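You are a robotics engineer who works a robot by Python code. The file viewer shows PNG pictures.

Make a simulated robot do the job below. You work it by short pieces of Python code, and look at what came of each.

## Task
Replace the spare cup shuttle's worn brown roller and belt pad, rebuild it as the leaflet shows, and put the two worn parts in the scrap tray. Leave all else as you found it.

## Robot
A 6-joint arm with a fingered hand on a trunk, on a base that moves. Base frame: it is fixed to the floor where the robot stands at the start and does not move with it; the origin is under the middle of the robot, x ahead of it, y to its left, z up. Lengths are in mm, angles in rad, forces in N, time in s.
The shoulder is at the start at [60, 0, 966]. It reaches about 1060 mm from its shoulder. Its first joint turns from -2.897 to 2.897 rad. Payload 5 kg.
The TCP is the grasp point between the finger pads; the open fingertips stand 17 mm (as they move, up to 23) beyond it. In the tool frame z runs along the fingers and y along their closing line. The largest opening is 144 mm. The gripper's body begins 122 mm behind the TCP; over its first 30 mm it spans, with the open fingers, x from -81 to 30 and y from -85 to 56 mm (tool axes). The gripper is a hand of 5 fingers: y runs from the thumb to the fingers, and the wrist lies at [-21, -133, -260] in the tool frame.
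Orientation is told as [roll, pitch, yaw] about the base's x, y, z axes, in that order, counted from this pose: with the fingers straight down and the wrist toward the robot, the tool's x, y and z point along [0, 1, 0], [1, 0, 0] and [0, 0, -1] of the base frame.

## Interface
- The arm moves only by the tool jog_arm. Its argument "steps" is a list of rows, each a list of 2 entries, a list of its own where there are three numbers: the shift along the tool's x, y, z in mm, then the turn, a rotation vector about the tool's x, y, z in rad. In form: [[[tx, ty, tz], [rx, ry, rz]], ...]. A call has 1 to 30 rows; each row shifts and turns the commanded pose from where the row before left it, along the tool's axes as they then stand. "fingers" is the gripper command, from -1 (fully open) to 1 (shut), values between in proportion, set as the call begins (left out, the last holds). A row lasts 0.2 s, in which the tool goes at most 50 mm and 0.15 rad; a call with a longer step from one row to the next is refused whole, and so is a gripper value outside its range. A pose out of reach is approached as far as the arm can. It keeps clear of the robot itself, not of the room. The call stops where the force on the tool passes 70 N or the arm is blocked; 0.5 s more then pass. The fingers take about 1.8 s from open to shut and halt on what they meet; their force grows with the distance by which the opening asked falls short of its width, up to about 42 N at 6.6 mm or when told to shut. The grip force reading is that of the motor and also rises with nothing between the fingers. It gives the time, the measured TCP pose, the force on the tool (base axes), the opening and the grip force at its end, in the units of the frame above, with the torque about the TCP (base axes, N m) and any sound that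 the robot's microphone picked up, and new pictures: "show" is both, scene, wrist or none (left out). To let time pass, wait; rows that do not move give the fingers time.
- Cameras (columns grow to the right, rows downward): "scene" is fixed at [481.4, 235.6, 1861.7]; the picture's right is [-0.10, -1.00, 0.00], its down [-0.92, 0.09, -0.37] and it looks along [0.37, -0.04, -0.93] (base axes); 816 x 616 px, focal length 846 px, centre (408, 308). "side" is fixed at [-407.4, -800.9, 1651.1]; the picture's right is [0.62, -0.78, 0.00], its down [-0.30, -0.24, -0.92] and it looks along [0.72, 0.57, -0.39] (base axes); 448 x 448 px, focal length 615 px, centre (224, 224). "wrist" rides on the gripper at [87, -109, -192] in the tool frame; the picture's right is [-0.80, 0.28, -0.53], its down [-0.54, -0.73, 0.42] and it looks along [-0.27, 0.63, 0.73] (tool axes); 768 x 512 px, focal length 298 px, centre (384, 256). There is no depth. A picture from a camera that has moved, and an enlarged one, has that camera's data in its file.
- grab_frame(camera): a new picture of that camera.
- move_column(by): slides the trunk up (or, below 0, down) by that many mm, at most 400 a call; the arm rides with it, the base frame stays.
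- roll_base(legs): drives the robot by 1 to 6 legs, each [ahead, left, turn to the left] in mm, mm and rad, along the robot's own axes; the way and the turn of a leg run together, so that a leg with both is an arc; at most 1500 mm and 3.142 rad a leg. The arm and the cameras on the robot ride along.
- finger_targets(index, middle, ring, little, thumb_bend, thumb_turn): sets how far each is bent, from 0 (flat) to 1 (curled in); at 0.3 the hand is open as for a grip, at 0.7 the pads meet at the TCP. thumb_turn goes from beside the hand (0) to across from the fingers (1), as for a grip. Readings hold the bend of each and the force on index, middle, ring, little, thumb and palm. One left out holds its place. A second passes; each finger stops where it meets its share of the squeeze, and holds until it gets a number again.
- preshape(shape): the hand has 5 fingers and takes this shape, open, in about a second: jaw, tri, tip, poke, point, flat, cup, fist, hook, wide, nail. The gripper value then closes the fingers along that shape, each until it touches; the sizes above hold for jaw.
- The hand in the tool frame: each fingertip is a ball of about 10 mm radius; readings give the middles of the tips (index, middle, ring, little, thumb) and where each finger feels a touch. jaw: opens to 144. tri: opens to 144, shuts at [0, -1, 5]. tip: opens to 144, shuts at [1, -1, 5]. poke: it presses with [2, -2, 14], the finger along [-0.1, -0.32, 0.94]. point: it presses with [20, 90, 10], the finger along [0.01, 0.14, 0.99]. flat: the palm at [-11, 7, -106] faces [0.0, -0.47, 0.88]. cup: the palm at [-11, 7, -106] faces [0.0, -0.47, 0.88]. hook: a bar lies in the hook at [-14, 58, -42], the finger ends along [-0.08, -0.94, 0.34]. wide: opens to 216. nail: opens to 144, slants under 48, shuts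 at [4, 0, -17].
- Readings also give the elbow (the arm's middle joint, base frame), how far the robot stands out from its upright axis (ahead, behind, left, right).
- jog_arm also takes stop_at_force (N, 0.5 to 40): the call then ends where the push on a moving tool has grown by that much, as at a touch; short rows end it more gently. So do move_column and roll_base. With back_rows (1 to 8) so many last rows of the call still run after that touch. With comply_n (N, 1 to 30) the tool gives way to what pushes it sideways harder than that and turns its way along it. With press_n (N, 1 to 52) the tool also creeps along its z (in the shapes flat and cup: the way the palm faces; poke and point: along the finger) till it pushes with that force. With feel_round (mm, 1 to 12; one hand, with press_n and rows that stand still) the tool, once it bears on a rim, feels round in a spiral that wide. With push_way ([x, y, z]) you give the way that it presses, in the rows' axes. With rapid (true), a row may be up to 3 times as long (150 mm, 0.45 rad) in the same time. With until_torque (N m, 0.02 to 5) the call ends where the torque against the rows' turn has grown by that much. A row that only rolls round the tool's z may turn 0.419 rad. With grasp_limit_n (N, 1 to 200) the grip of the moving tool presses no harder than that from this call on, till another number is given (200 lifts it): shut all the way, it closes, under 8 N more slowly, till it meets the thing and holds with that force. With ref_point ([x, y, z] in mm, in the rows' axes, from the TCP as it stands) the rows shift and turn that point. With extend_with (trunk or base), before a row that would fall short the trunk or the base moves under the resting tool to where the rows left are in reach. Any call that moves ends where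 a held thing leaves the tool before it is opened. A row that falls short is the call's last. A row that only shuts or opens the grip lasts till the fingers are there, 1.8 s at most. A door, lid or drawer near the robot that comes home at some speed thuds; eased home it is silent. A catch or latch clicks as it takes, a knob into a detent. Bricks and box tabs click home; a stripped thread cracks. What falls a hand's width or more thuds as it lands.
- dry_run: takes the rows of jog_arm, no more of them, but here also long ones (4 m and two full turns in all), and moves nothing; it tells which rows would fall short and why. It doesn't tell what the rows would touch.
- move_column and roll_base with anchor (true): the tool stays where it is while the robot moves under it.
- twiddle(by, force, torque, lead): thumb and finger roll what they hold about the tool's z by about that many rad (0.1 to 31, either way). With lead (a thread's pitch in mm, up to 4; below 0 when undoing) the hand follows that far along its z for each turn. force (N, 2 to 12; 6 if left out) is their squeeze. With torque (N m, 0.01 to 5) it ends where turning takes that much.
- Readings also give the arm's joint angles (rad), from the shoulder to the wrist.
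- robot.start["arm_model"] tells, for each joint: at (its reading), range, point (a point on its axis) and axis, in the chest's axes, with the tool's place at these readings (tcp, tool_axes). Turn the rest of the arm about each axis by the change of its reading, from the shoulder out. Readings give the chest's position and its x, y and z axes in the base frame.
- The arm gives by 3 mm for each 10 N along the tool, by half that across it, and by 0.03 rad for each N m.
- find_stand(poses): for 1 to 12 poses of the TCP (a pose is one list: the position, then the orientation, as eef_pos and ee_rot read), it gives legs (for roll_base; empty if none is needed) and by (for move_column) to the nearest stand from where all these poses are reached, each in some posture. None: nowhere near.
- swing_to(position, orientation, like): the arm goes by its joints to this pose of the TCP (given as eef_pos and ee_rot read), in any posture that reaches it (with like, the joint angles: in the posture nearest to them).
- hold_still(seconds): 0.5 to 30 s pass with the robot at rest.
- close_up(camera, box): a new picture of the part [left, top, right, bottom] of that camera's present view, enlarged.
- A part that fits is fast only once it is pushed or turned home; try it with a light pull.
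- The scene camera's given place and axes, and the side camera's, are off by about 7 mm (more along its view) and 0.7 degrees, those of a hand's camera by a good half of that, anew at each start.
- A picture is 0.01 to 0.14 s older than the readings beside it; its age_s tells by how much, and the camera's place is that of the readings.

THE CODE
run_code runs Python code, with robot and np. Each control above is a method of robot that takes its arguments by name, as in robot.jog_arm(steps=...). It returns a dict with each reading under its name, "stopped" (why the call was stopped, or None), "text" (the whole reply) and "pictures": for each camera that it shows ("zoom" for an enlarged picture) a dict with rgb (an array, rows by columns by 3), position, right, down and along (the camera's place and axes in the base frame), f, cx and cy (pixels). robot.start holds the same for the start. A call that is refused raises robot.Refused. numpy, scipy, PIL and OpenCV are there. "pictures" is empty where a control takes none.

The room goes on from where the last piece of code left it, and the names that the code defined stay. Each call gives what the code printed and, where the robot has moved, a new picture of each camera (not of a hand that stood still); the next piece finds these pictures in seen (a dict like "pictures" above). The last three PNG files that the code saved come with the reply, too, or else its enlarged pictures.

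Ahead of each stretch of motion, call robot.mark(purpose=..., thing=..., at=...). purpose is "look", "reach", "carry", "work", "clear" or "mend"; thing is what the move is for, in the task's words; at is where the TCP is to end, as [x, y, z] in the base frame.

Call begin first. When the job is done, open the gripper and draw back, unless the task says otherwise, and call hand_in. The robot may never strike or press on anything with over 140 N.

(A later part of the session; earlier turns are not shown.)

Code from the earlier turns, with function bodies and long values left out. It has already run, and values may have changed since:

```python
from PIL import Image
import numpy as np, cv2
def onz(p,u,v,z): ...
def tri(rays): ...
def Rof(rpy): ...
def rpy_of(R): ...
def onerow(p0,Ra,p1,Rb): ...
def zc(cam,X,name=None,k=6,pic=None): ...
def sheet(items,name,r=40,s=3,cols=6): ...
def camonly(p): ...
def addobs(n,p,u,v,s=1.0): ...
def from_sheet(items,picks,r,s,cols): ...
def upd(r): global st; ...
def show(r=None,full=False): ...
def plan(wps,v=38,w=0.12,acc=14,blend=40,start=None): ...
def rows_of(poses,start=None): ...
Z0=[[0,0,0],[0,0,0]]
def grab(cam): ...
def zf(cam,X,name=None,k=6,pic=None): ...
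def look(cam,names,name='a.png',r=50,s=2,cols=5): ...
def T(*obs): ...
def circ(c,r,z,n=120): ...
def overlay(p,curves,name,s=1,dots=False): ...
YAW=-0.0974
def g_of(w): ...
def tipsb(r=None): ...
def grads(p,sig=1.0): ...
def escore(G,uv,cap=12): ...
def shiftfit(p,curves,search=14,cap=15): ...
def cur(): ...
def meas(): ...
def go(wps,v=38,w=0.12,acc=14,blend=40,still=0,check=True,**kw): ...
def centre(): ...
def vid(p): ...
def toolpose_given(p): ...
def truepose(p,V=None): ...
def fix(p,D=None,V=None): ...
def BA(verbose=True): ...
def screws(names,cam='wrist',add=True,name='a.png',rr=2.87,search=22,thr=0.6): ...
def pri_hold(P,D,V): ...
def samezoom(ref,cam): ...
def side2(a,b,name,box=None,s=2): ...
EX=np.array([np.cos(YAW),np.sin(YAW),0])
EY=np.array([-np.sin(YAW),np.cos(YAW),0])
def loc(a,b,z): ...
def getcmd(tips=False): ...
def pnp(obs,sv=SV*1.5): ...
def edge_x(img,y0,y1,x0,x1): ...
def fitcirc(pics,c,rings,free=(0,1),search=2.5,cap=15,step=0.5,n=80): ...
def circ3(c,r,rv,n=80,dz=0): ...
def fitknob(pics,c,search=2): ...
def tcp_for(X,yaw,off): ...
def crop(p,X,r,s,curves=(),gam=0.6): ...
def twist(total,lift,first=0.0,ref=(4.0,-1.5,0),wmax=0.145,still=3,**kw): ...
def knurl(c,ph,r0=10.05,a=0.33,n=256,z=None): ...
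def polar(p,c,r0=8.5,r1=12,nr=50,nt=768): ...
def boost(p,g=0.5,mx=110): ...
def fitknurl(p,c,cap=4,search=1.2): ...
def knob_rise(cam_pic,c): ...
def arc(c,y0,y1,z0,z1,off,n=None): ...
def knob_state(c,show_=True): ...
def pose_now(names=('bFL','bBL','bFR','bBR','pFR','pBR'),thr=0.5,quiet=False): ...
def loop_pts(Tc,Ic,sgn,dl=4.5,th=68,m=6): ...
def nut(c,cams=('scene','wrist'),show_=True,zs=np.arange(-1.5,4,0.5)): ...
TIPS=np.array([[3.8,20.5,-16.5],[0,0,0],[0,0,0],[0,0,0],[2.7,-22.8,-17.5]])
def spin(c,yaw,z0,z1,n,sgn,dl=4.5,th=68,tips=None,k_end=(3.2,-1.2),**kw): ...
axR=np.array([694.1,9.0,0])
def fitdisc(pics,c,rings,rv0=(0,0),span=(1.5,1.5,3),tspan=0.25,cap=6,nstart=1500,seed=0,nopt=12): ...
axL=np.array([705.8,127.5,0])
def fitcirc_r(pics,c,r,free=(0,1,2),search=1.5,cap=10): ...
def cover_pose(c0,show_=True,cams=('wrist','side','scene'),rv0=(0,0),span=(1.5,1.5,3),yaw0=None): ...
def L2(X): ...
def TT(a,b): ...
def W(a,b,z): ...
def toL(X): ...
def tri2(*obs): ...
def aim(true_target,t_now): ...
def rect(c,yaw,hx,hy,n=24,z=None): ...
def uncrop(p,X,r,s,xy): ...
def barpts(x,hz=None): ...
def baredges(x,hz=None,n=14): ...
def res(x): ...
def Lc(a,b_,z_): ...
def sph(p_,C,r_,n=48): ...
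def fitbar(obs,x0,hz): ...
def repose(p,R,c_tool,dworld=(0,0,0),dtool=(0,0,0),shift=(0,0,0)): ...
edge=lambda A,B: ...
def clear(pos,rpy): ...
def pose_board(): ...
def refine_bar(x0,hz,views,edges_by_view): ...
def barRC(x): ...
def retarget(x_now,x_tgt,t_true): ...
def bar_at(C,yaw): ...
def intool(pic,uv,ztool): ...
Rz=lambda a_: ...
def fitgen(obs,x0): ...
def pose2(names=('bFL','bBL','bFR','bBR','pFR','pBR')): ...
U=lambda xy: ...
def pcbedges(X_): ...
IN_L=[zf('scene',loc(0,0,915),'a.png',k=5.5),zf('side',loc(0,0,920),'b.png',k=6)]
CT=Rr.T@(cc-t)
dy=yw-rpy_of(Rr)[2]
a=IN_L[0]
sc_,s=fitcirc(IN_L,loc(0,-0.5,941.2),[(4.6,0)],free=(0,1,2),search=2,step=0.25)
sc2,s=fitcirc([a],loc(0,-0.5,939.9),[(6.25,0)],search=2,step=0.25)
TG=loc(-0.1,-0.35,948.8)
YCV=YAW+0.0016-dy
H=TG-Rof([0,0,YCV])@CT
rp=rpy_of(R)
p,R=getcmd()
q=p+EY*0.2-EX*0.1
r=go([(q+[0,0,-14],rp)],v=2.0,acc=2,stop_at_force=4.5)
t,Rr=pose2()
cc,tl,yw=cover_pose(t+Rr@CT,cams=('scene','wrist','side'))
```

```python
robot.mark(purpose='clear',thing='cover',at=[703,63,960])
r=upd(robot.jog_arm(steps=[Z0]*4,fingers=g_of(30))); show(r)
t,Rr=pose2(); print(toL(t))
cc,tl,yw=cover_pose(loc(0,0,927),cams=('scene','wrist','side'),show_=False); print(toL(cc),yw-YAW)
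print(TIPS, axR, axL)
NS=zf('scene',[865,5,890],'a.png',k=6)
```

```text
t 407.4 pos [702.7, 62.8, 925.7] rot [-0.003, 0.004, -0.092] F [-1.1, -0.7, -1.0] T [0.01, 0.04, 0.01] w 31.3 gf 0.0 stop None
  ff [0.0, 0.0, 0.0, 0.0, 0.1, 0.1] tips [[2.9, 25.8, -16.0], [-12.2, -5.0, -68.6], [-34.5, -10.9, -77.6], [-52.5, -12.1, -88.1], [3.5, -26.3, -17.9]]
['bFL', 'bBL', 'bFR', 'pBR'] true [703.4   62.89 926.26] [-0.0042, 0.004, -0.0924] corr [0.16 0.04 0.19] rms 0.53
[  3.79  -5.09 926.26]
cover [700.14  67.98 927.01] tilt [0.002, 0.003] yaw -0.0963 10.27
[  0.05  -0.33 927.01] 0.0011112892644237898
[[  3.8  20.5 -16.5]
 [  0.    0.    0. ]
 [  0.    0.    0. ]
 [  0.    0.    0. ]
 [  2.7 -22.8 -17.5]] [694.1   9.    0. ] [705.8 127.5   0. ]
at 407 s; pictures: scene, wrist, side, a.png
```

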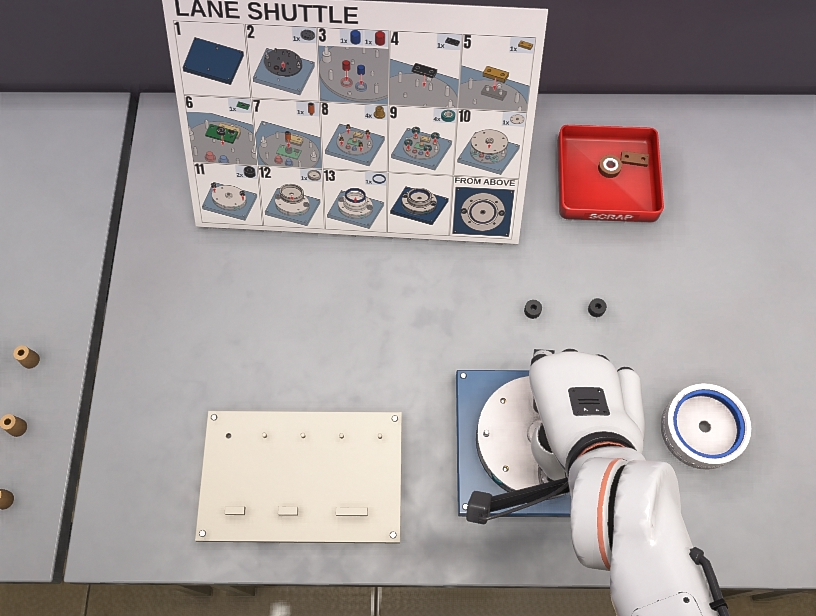

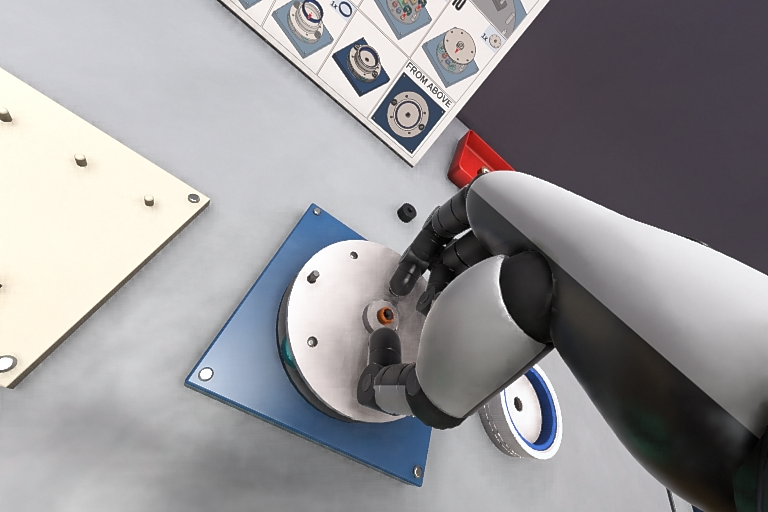

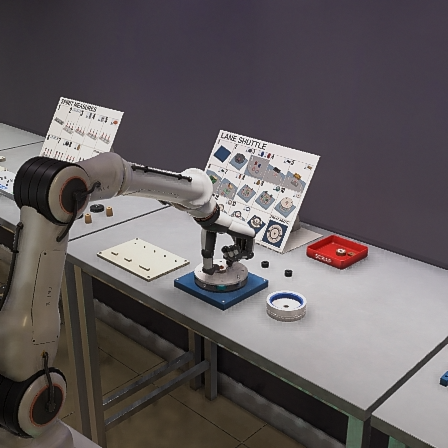

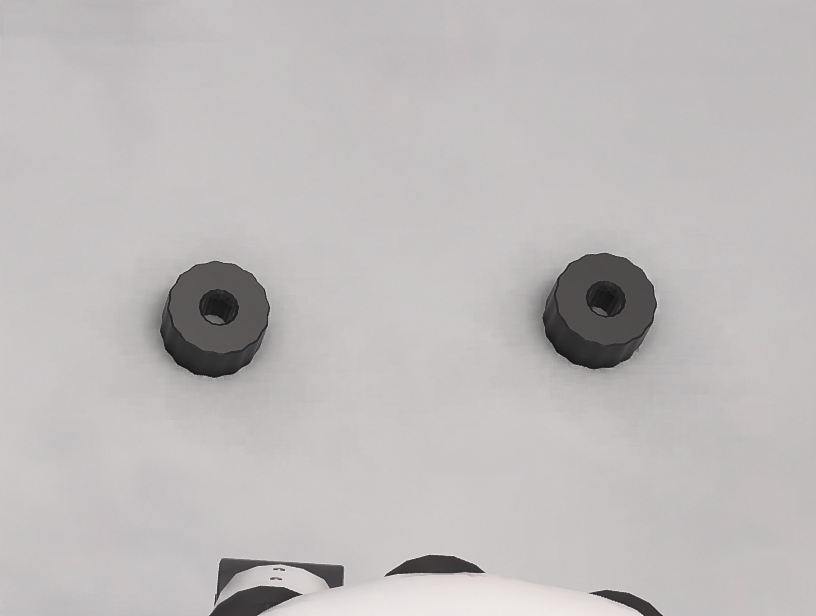

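```python
NL=fitcirc([boost(NS)],onz(fix(NS),219,306,892.5),[(4.05,0),(10.1,-0.1)],search=1.5,step=0.25,cap=6)[0]
NR=fitcirc([boost(NS)],onz(fix(NS),605,298,892.5),[(4.05,0),(10.1,-0.1)],search=1.5,step=0.25,cap=6)[0]
print(NL,NR)
p,R=getcmd()
def reach(pos,yaw,via=None):
    rows=rows_of(plan([(np.array(pos)+[0,0,40],[0,0,yaw]),(pos,[0,0,yaw])],start=(p,R)),start=(p,R))
    return robot.dry_run(steps=rows[:30])['text'].startswith('every row')
for nm,c_ in (('L',axL),('R',axR)):
    print(nm,[(y,reach([c_[0],c_[1],923],y)) for y in (-1.6,-1.4,-1.2,0.6,1.1,1.4)])
print([(y,reach([NL[0],NL[1],875],y),reach([NR[0],NR[1],875],y)) for y in (-0.1,0.3,0.55,0.8,1.0)])
```

```text
[867.69  44.45 892.5 ] [862.43 -35.55 892.5 ]
L [(-1.6, True), (-1.4, True), (-1.2, True), (0.6, True), (1.1, True), (1.4, True)]
R [(-1.6, True), (-1.4, True), (-1.2, True), (0.6, True), (1.1, True), (1.4, True)]
[(-0.1, True, True), (0.3, True, True), (0.55, True, True), (0.8, True, True), (1.0, False, False)]
at 407 s; pictures: scene, wrist, side
```

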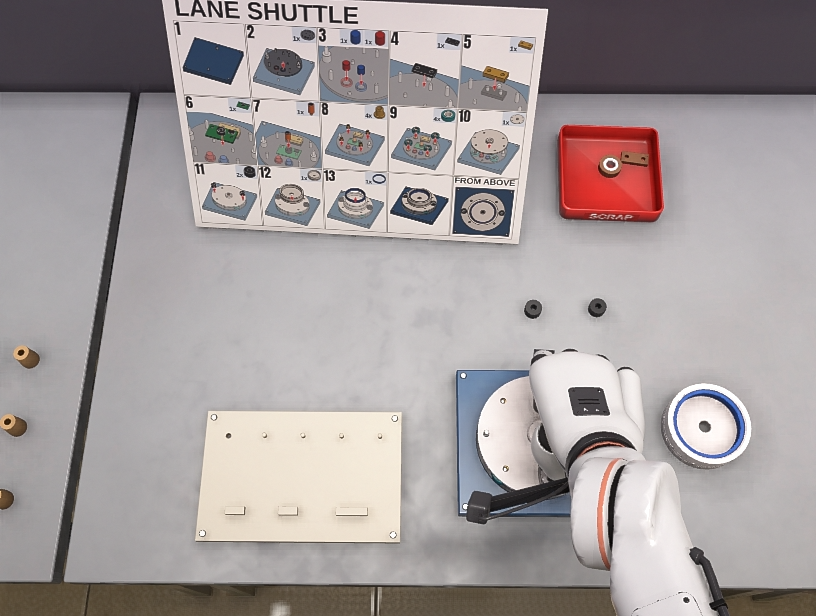

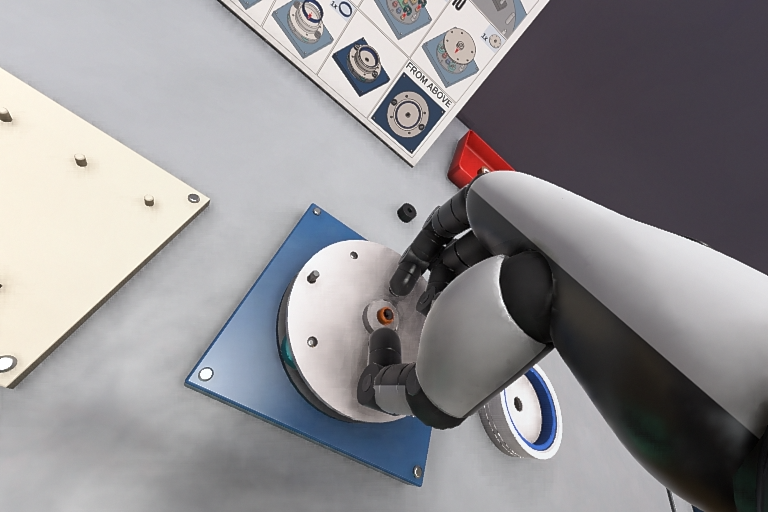

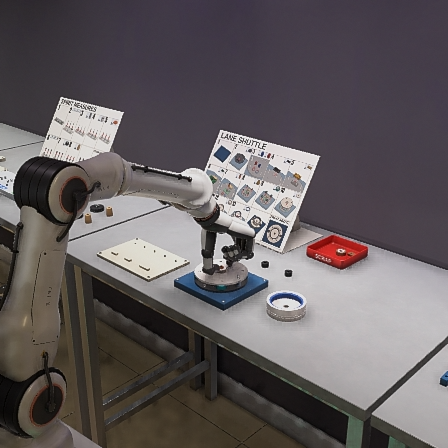

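```python
NYAW=0.4
HN=tcp_for([NL[0],NL[1],875.6],NYAW,(3.6,-0.6))
robot.mark(purpose='reach',thing='left thumb nut',at=[float(x) for x in HN])
p,R=getcmd(); rp=[0,0,NYAW]
r=go([(p+[0,0,32],rpy_of(R)),(HN+[-12,0,84],rp),(HN+[0,0,50],rp),(HN+[0,0,16],rp)],blend=18,fingers=g_of(27))
t,Rr=pose2(('bBL','bBR','pBR','bFL','pFR'))
z=zf('wrist',NL,None,k=6)
c1,s1=fitcirc([boost(z)],NL,[(4.05,0),(10.1,-0.1)],search=3,cap=6); print(c1-NL,s1,'in tool',Rr.T@(c1-t))
overlay(boost(z,0.6,200),[circ(c1,10.2,c1[2],30),circ(c1,4.05,c1[2],20),circ(c1,10.2,880,30)],'o.png',dots=True)
IN_M=[zf('scene',loc(0,0,930),None,k=5.5),zf('side',loc(0,0,925),'b.png',k=6)]
```

```text
t 409.8 pos [869.0, 40.1, 891.2] rot [-0.003, 0.004, 0.402] F [-0.3, -0.1, 0.1] T [0.0, -0.02, 0.02] w 26.0 gf 0.0 stop None
  ff [0.0, 0.0, 0.1, 0.0, 0.0, 0.0] tips [[3.1, 24.8, -16.0], [-12.0, -5.9, -67.2], [-34.5, -10.9, -77.6], [-52.1, -11.3, -87.2], [3.3, -25.1, -18.5]]
['bBL'] true [868.51  42.   890.78] [-0.0066, 0.0046, 0.4012] corr [-1.45 -0.08 -0.44] rms 0.03
[-0.06  1.03  0.  ] 0.6834287267764261 in tool [ 3.53  0.54 -1.74]
at 410 s; pictures: scene, wrist, side, o.png, b.png
```

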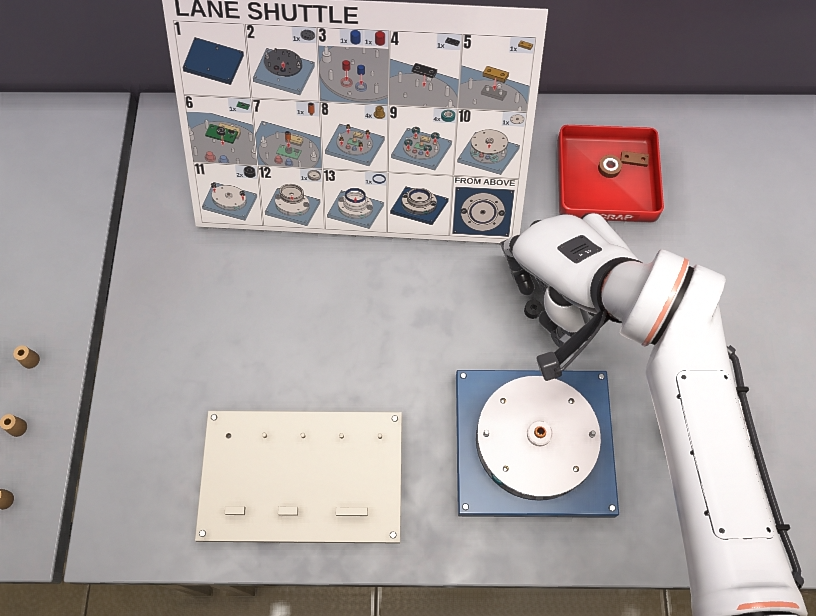

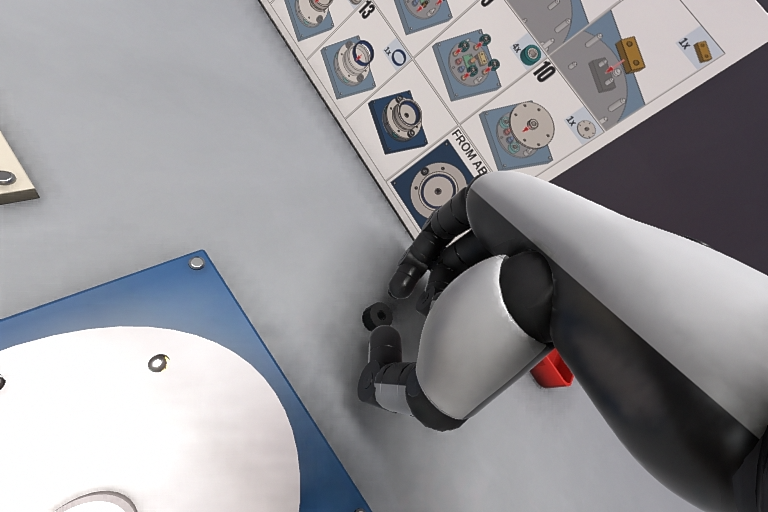

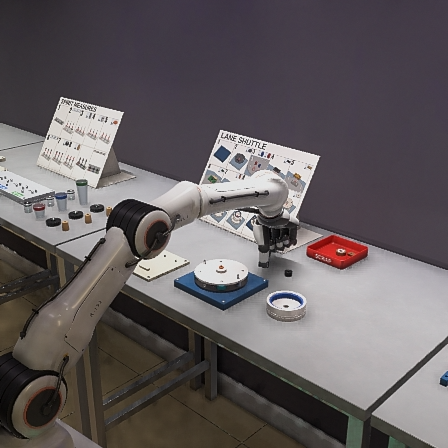

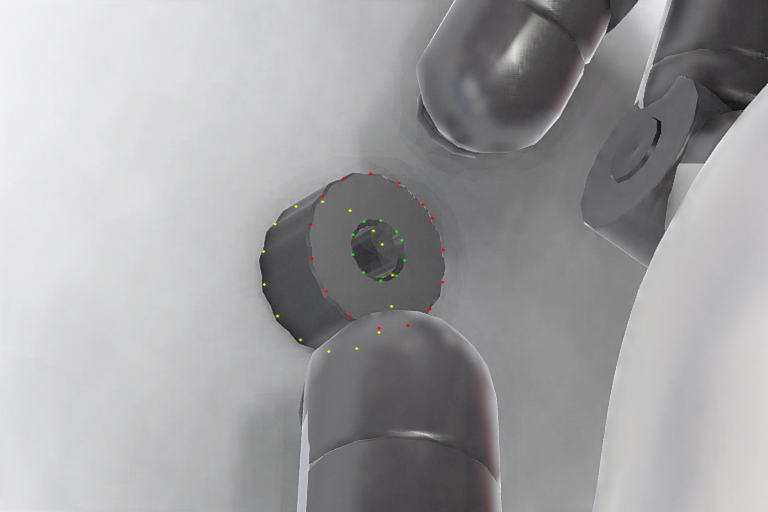

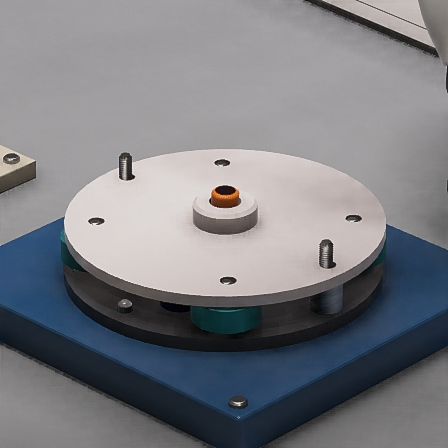

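```python
p,R=getcmd(); print(p)
q=p+R@np.array([0,0.5,0]); q[2]=872.5
r=go([(q+[0,0,5.5],rp)],v=6,acc=4)
r=go([(q,rp)],v=1.8,acc=2,stop_at_force=2.0); print(r.get('touch'),getcmd()[0])
def nut_tool(ztool=-17.5,name='o.png',c0=(3.6,-0.5)):
    t_,R_=truepose(grab('wrist')); C=t_+R_@np.array([c0[0],c0[1],ztool])
    z_=zf('wrist',C,None,k=6); t_,R_=truepose(z_)
    c1,s1=fitcirc([boost(z_)],C,[(4.05,0),(10.1,-0.1)],search=3,cap=6); k=R_.T@(c1-t_); print('nut in tool',k,round(s1,2))
    overlay(boost(z_,0.6,200),[circ(c1,10.2,c1[2],30),circ(c1,4.05,c1[2],20),circ(c1,10.2,c1[2]-12.5,30)],name,dots=True); return k
k=nut_tool()
```

```text
[869.5   41.55 892.  ]
t 411.0 pos [871.4, 40.9, 878.3] rot [-0.001, 0.004, 0.399] F [0.2, 0.7, 0.0] T [-0.02, -0.01, -0.01] w 26.0 gf 0.0 stop None
  ff [0.0, 0.0, 0.0, 0.0, 0.0, 0.0] tips [[3.1, 24.8, -16.0], [-12.0, -5.9, -67.2], [-34.5, -10.9, -77.6], [-52.1, -11.3, -87.2], [3.3, -25.1, -18.5]]
t 412.5 pos [870.3, 40.9, 875.4] rot [-0.001, 0.004, 0.399] F [-0.4, 0.1, 1.3] T [0.03, -0.06, -0.04] w 27.6 gf 0.1 stop stopped in row 4: the force on the tool changed by as much as was asked; the commanded pose now lies on the row's line, as far along as the tool got
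  ff [1.8, 0.0, 0.0, 0.1, 0.0, 0.0] tips [[4.1, 24.3, -15.6], [-12.0, -5.9, -67.2], [-34.5, -10.9, -77.6], [-52.1, -11.3, -87.2], [3.3, -25.1, -18.5]]
[[9.2, 17.6, -5.7], None, None, None, None] [870.1  41.7 874. ]
nut in tool [  2.94  -0.39 -17.5 ] 0.71
at 413 s; pictures: scene, wrist, side, o.png
```

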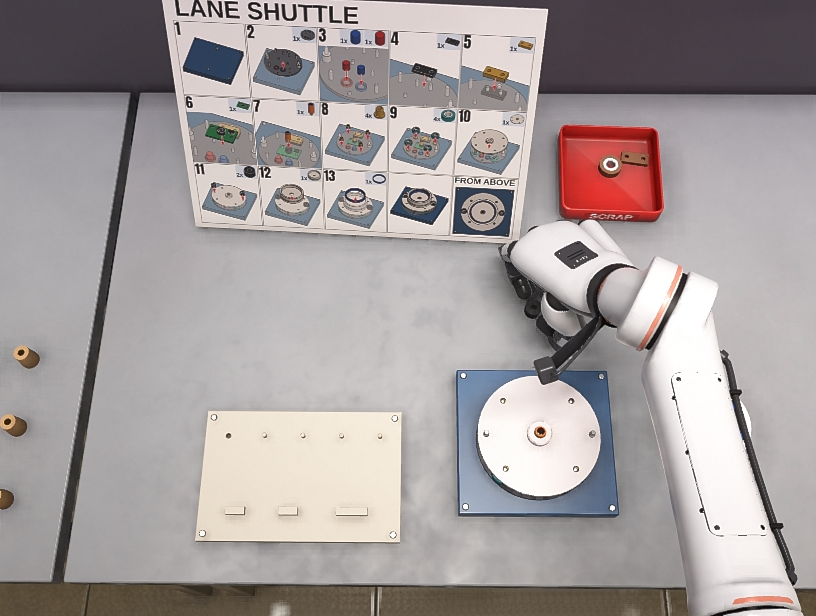

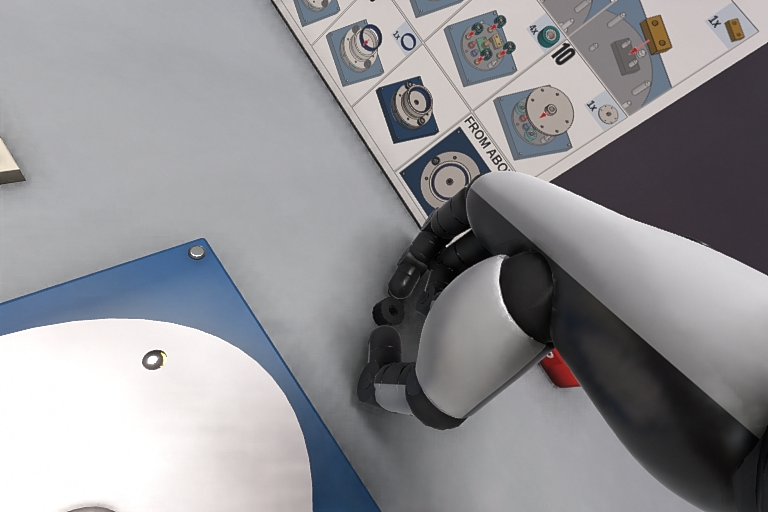

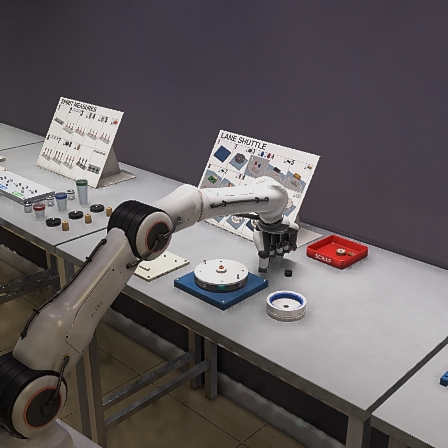

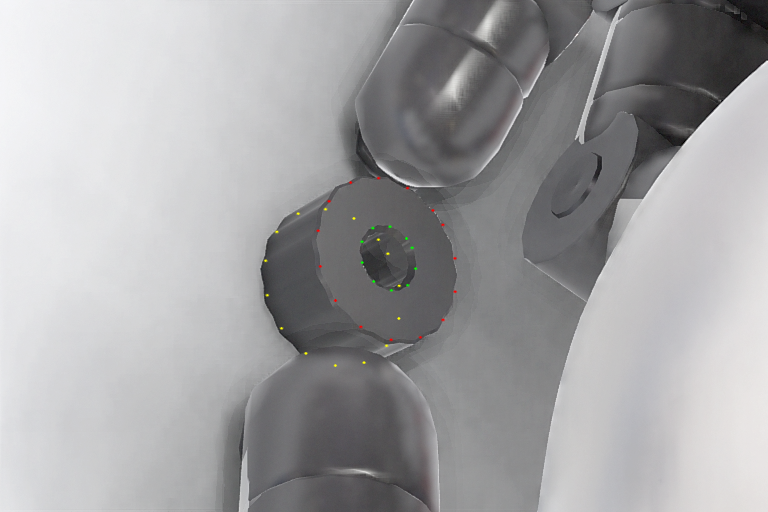

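```python
r=upd(robot.jog_arm(steps=[Z0]*7,fingers=1.0,grasp_limit_n=8)); show(r); print(r.get('touch'))
k=nut_tool(-17.8)
SL,s=fitcirc(IN_M,loc(-0.3,59.4,937.8),[(2.0,0)],free=(0,1,2),search=1.5,step=0.25); print(toL(SL),s)
SR,s=fitcirc(IN_M,loc(-0.2,-59.4,937.8),[(2.0,0)],free=(0,1,2),search=1.5,step=0.25); print(toL(SR),s)
assert abs(k[0]-3.6)<1.6 and r['grip_force']>3
LY=0.5
H=tcp_for([SL[0],SL[1],936.0],LY,k[:2])
robot.mark(purpose='carry',thing='left thumb nut',at=[float(H[0]),float(H[1]),926])
p,R=getcmd()
r=go([(p+[0,0,84],rp),(H+[0,0,24],[0,0,LY]),(H,[0,0,LY])],v=28,acc=8,blend=22); print(r.get('touch'))
t,Rr=pose2(); print(toL(t))
z=zf('wrist',SL+[0,0,12],None,k=6); b=zf('side',SL,None,k=6); a=zf('scene',SL,None,k=6)
C=t+Rr@k
c1,s1=fitcirc([boost(z),boost(b)],C,[(4.05,0),(10.1,-0.1)],free=(0,1,2),search=2,cap=6); print(toL(c1),s1,'in tool',Rr.T@(c1-t))
cv=[circ(c1,10.2,c1[2],30),circ(c1,4.05,c1[2],20),circ(c1,10.2,c1[2]-12.5,30),circ(SL,2.7,937,20)]
overlay(boost(z,0.6,200),cv,'o.png',dots=True); Image.fromarray(crop(b,SL+[0,0,8],70,6,cv)).save('c.png')
```

```text
t 414.7 pos [870.3, 40.7, 875.3] rot [-0.001, 0.004, 0.399] F [0.1, -0.7, 1.1] T [0.01, 0.02, 0.01] w 14.7 gf 7.8 stop None
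  ff [8.3, 0.0, 0.0, 0.0, 7.1, 0.1] tips [[4.0, 15.9, -16.0], [-12.4, -3.4, -82.5], [-36.1, -7.0, -92.3], [-52.4, -7.1, -100.0], [3.3, -20.1, -17.3]]
[[5.4, 9.3, -14.4], None, None, None, [3.9, -11.1, -18.3]]
nut in tool [  2.79  -1.06 -17.8 ] 0.62
[ -0.2   59.49 937.63] 0.8134159431541303
[ -0.15 -59.47 937.9 ] 0.6365868063713502
t 417.8 pos [708.9, 125.3, 937.7] rot [0.002, -0.002, 0.5] F [0.3, -0.4, -0.7] T [-0.03, 0.02, -0.02] w 14.9 gf 8.3 stop None
  ff [6.8, 0.0, 0.0, 0.0, 6.8, 0.1] tips [[4.0, 15.9, -16.0], [-12.4, -3.4, -82.5], [-35.5, -6.0, -93.3], [-52.4, -7.1, -100.0], [3.3, -20.1, -17.3]]
[[3.5, 8.9, -16.7], None, None, None, [2.8, -10.8, -18.5]]
['bFL', 'bBR', 'pFR', 'pBR'] true [707.92 125.88 937.62] [0.002, 0.0025, 0.5] corr [-0.35  0.38  0.93] rms 0.17
[  2.15  58.05 937.62]
[ -0.36  59.88 955.49] 0.3642558630994193 in tool [  2.96  -1.09 -17.86]
at 418 s; pictures: scene, wrist, side, o.png, c.png
```

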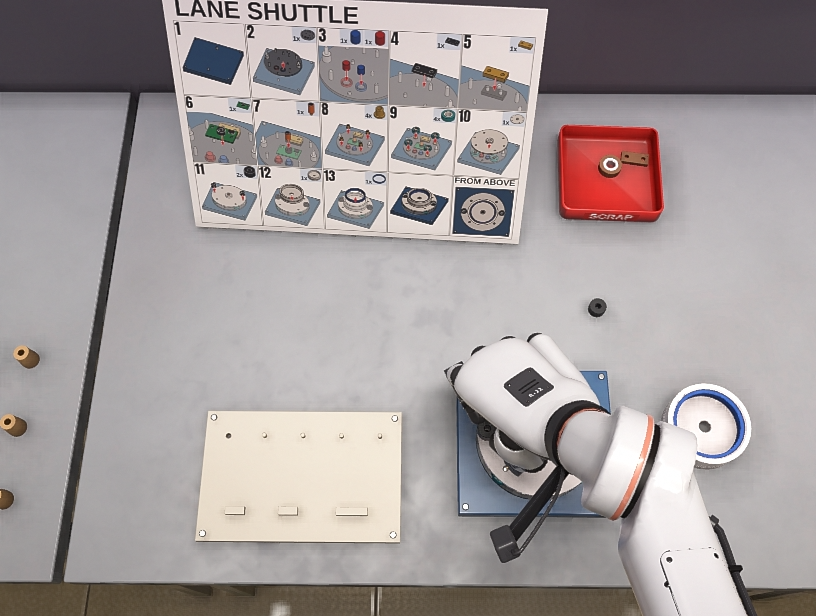

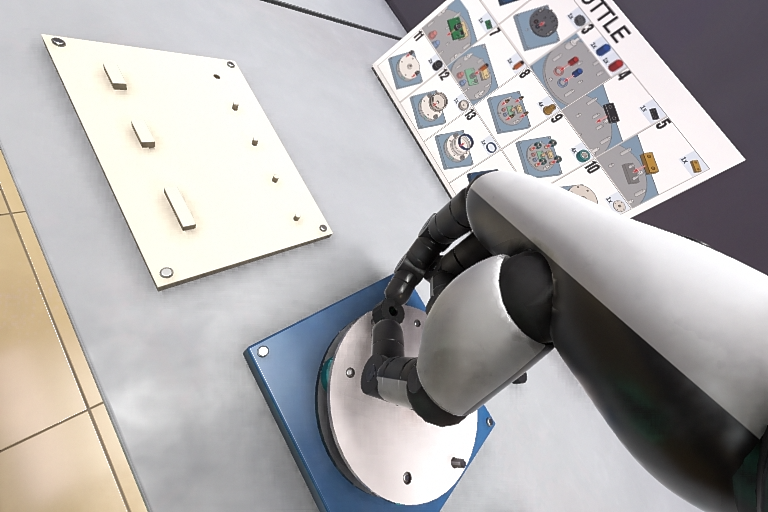

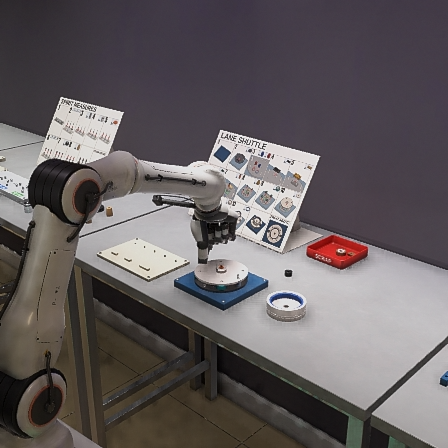

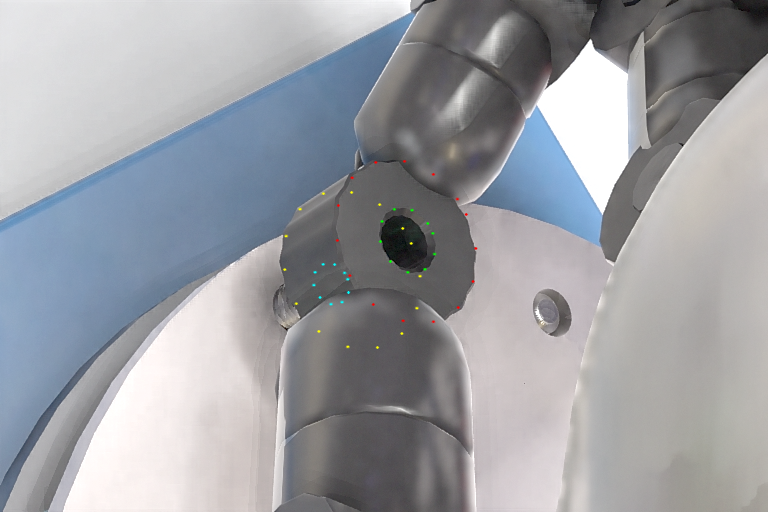

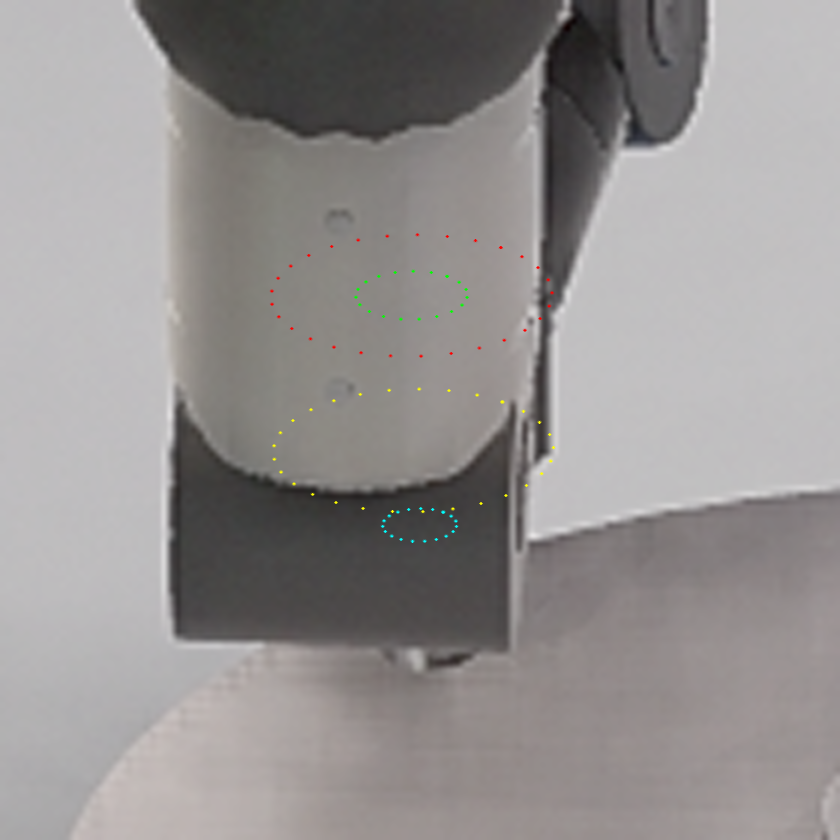

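```python
import inspect
show(full=True)
t,R=pose2(); print(t, rpy_of(R), toL(t))
k=nut_tool(-17.86,c0=(2.96,-1.09))
C=t+R@k; print('nut',C,toL(C),'SL',SL,toL(SL),'axL',axL,toL(axL))
print(getcmd()[0], TIPS)
z=zf('scene',SL,'b.png',k=6)
```

```text
t 417.8 pos [708.9, 125.3, 937.7] rot [0.002, -0.002, 0.5] F [0.3, -0.4, -0.7] T [-0.03, 0.02, -0.02] w 14.9 gf 8.3 stop None
  ff [6.8, 0.0, 0.0, 0.0, 6.8, 0.1] tips [[4.0, 15.9, -16.0], [-12.4, -3.4, -82.5], [-35.5, -6.0, -93.3], [-52.4, -7.1, -100.0], [3.3, -20.1, -17.3]]
time_s: 417.8
eef_pos: [708.9, 125.3, 937.7]
ee_rot: [0.002, -0.002, 0.5]
force: [0.3, -0.4, -0.7]
ft_torque: [-0.03, 0.02, -0.02]
gripper_width: 14.9
grip_force: 8.3
shape: nail
bend: [0.73, 1.0, 1.0, 1.0, 0.5, 1.0]
finger forces: [6.8, 0.0, 0.0, 0.0, 6.8, 0.1]
fingertips: [[4.0, 15.9, -16.0], [-12.4, -3.4, -82.5], [-35.5, -6.0, -93.3], [-52.4, -7.1, -100.0], [3.3, -20.1, -17.3]]
touch: [[3.5, 8.9, -16.7], -, -, -, [2.8, -10.8, -18.5]]
joint angles: [-0.077, 0.298, 0.0, 1.609, 0.209, 0.784, -0.878]
elbow: [204.5, 12.2, 1293.4]
joints allow a turn about the tool's z of: [2.443, -1.571]
trunk travel left (down, up): [-379.0, 211.0]
robot x, y, heading: [-0.5, 1.4, 0.001]
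stands out: [782.0, 319.0, 319.0, 319.0]
chest position: [1.5, 0.3, 969.1]
chest axes: [[1.0, 0.0, -0.0013], [0.0, 1.0, -0.0006], [0.0013, 0.0006, 1.0]]
['bFL', 'bBR', 'pFR', 'pBR'] true [707.91 125.89 937.62] [0.0019, 0.0024, 0.5] corr [-0.35  0.38  0.93] rms 0.19
[707.91 125.89 937.62] [0.  0.  0.5] [  2.15  58.05 937.62]
nut in tool [  2.92  -1.09 -17.86] 0.62
nut [705.61 127.91 955.48] [ -0.34  59.85 955.48] SL [705.71 127.55 937.63] [ -0.2   59.49 937.63] axL [705.8 127.5   0. ] [-0.11 59.45  0.  ]
[707.9  125.75 936.  ] [[  3.8  20.5 -16.5]
 [  0.    0.    0. ]
 [  0.    0.    0. ]
 [  0.    0.    0. ]
 [  2.7 -22.8 -17.5]]
at 418 s; pictures: scene, wrist, side, o.png, b.png
```

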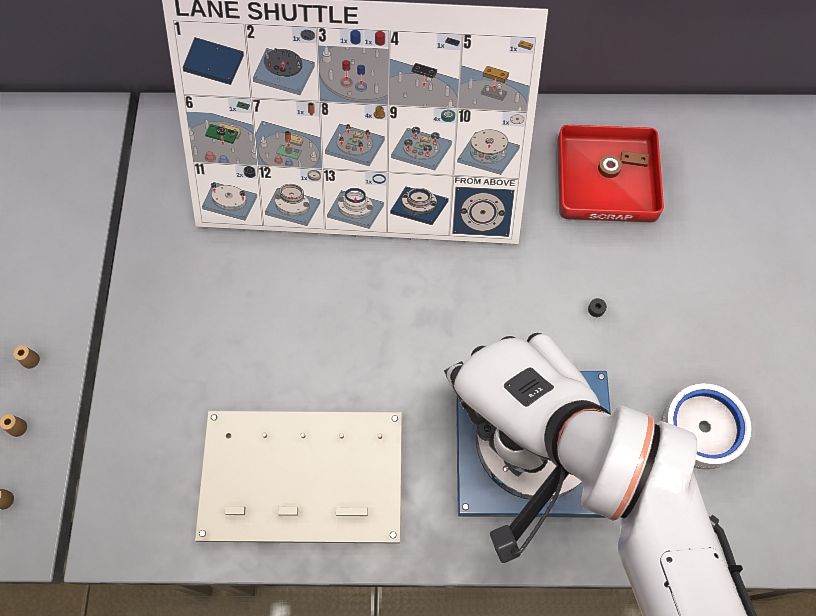

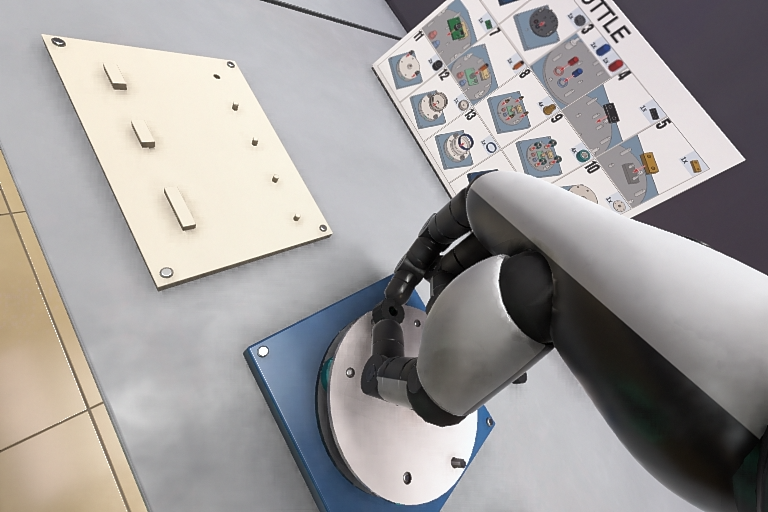

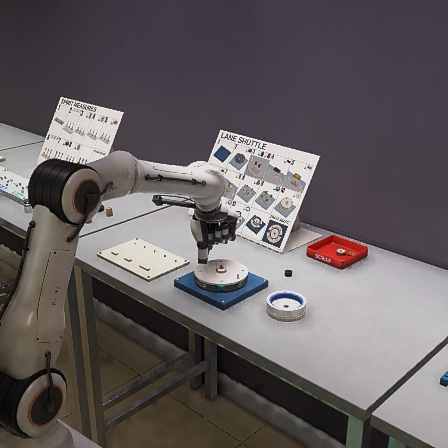

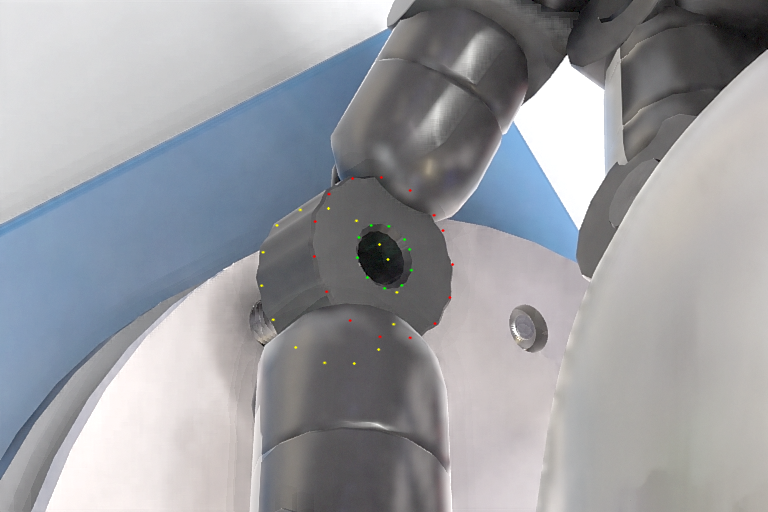

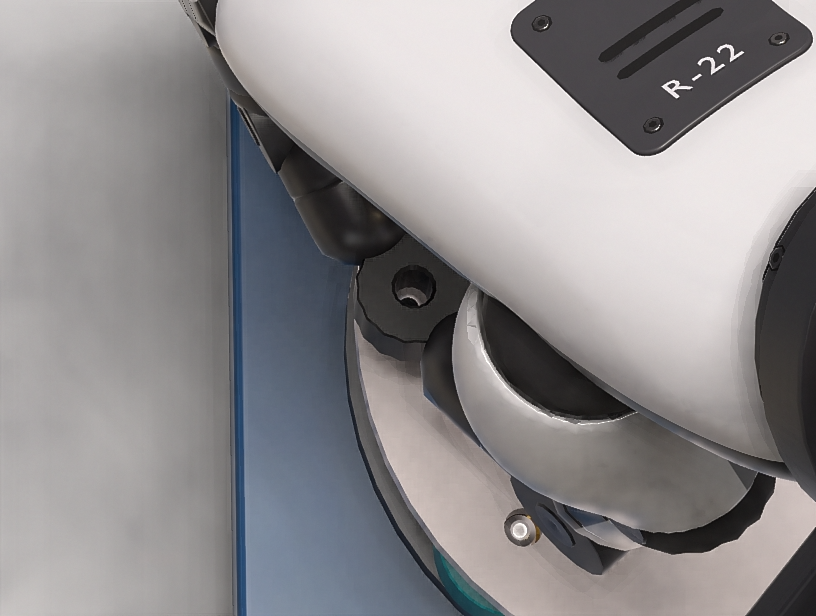

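```python
robot.mark(purpose='carry',thing='left thumb nut',at=[709,125,926])
p0,Rc=getcmd()
d=np.array([0.12,-0.35,0])
rows=[[(Rc.T@(d+[0,0,-2.5])).tolist(),[0,0,0]]]+[[(Rc.T@np.array([0,0,-a])).tolist(),[0,0,0]] for a in (2.5,2,2,1.5,1.2,1.0)]
r=upd(robot.jog_arm(steps=rows+[Z0]*2,stop_at_force=2.5)); show(r); print(r.get('touch'),r.get('mean force'))
t,R=pose2(); print(t,toL(t),getcmd()[0])
k=nut_tool(-17.86,c0=(2.96,-1.09))
C=t+R@k; print('nut',C,toL(C))
z=zf('scene',SL,'b.png',k=6)
```

```text
t 419.9 pos [709.0, 124.3, 925.2] rot [0.004, 0.0, 0.5] F [1.7, 1.2, 0.3] T [-0.02, 0.0, -0.01] w 14.4 gf 8.0 stop stopped in row 8: the force on the tool changed by as much as was asked; the commanded pose now lies on the row's line, as far along as the tool got
  ff [8.2, 0.0, 0.1, 0.0, 6.5, 0.1] tips [[3.9, 16.6, -15.8], [-12.4, -3.4, -82.5], [-35.5, -6.0, -93.3], [-52.4, -7.1, -100.0], [3.3, -20.1, -17.3]]
[[4.5, 8.6, -16.2], None, None, None, [3.3, -11.4, -17.3]] None
['bFL', 'bBR', 'pFR', 'pBR'] true [708.21 125.31 925.46] [0.0028, 0.003, 0.5002] corr [0.1  0.57 0.59] rms 0.22
[708.21 125.31 925.46] [  2.5   57.51 925.46] [708.1  125.05 924.9 ]
nut in tool [  3.01  -1.08 -17.86] 0.68
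nut [705.89 127.42 943.33] [ -0.01  59.38 943.33]
at 420 s; pictures: scene, wrist, side, o.png, b.png
```

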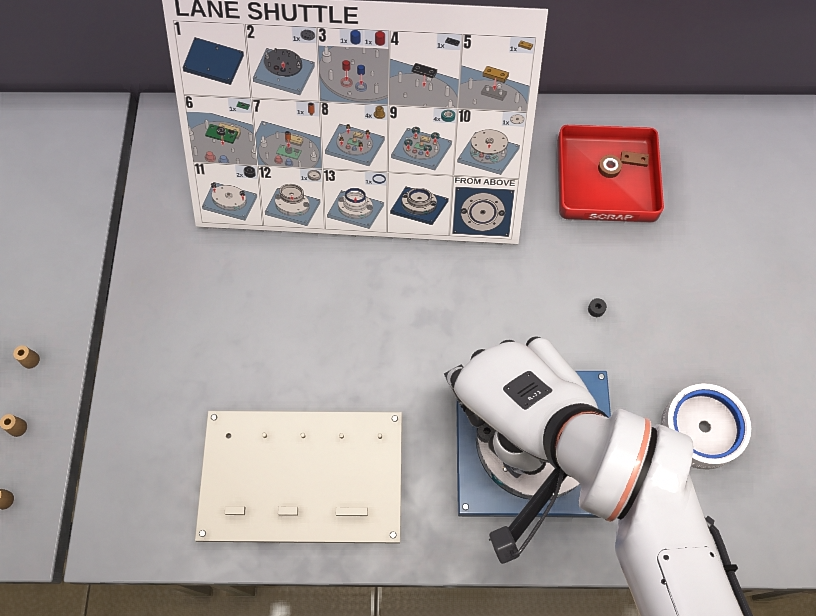

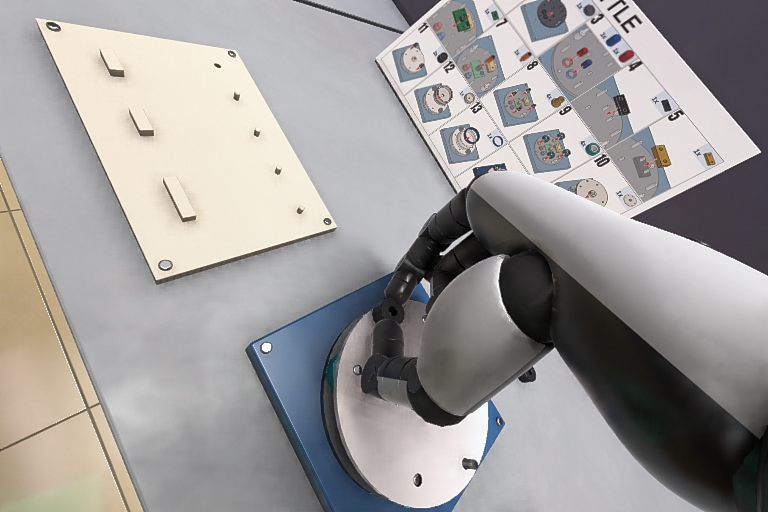

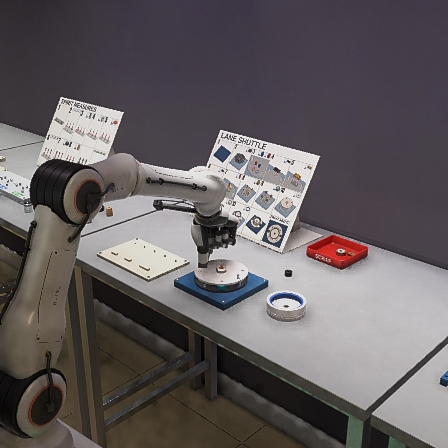

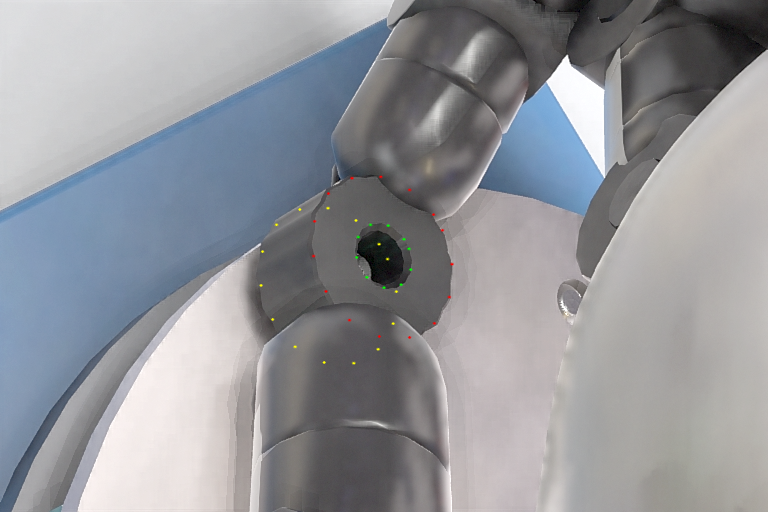

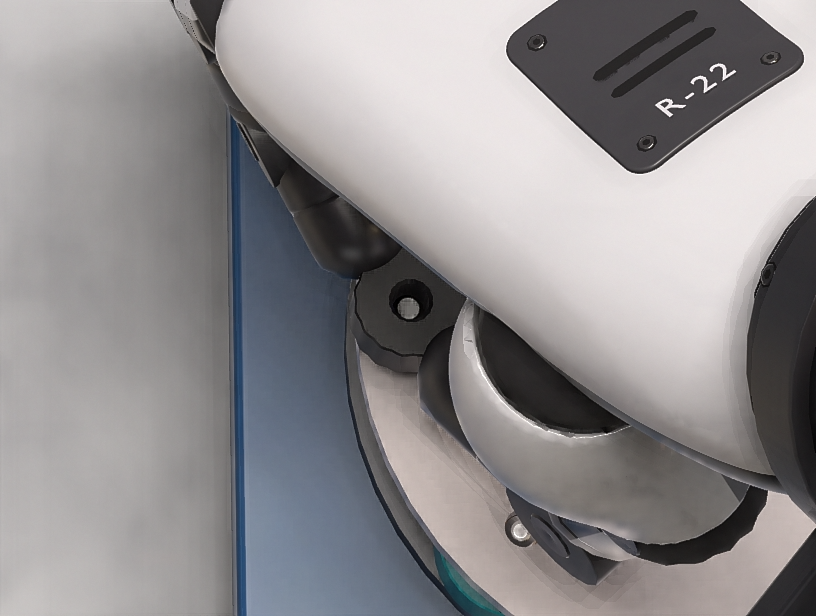

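```python
robot.mark(purpose='work',thing='left thumb nut',at=[707,126,923])
p0,Rc=getcmd()
d=Rc.T@np.array([0.3,0.25,-0.8])
n=6; wgt=np.array([.55,1,1,1,1,.55]); wgt/=wgt.sum()
rows=[[d.tolist(),[0,0,0]]]+[[[0,0,0.2*a],[0,0,0.72*a]] for a in wgt]
r=upd(robot.jog_arm(steps=rows+[Z0]*2,ref_point=[3.0,-1.1,0],stop_at_force=9)); show(r); print(r.get('touch'),r.get('mean force'))
t,R=pose2(); print(t,toL(t),getcmd()[0])
cc,t,R=nut(loc(-0.1,59.45,942.5))
print(toL(cc))
z=zf('scene',SL,'b.png',k=6)
```

```text
t 422.3 pos [707.5, 124.3, 924.5] rot [0.003, 0.001, -0.224] F [-0.1, -0.4, 1.1] T [0.05, 0.02, 0.02] w 14.4 gf 7.9 stop None
  ff [6.8, 0.0, 0.0, 0.0, 6.7, 0.0] tips [[3.9, 16.8, -15.6], [-12.4, -3.4, -82.5], [-35.5, -6.0, -93.3], [-52.4, -7.1, -100.0], [2.7, -21.2, -18.3]]
[[3.8, 8.8, -15.4], None, None, None, [3.0, -12.6, -17.8]] [-0.79, -0.86, 0.65]
['bFL', 'bBL', 'bFR', 'pFR', 'pBR'] true [707.05 123.87 925.22] [0.0027, 0.0039, -0.2225] corr [-0.61  0.11  0.95] rms 0.89
[707.05 123.87 925.22] [  1.49  55.96 925.22] [706.55 124.35 924.  ]
['bFL', 'bBL', 'bFR', 'pFR', 'pBR'] true [707.05 123.89 925.21] [0.0024, 0.0036, -0.2226] corr [-0.61  0.13  0.94] rms 1.08
nut [706.18 127.21 943.08] 0.32 in tool [  3.09  -1.65 -17.86]
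[  0.29  59.2  943.08]
at 422 s; pictures: scene, wrist, side, a.png, b.png
```

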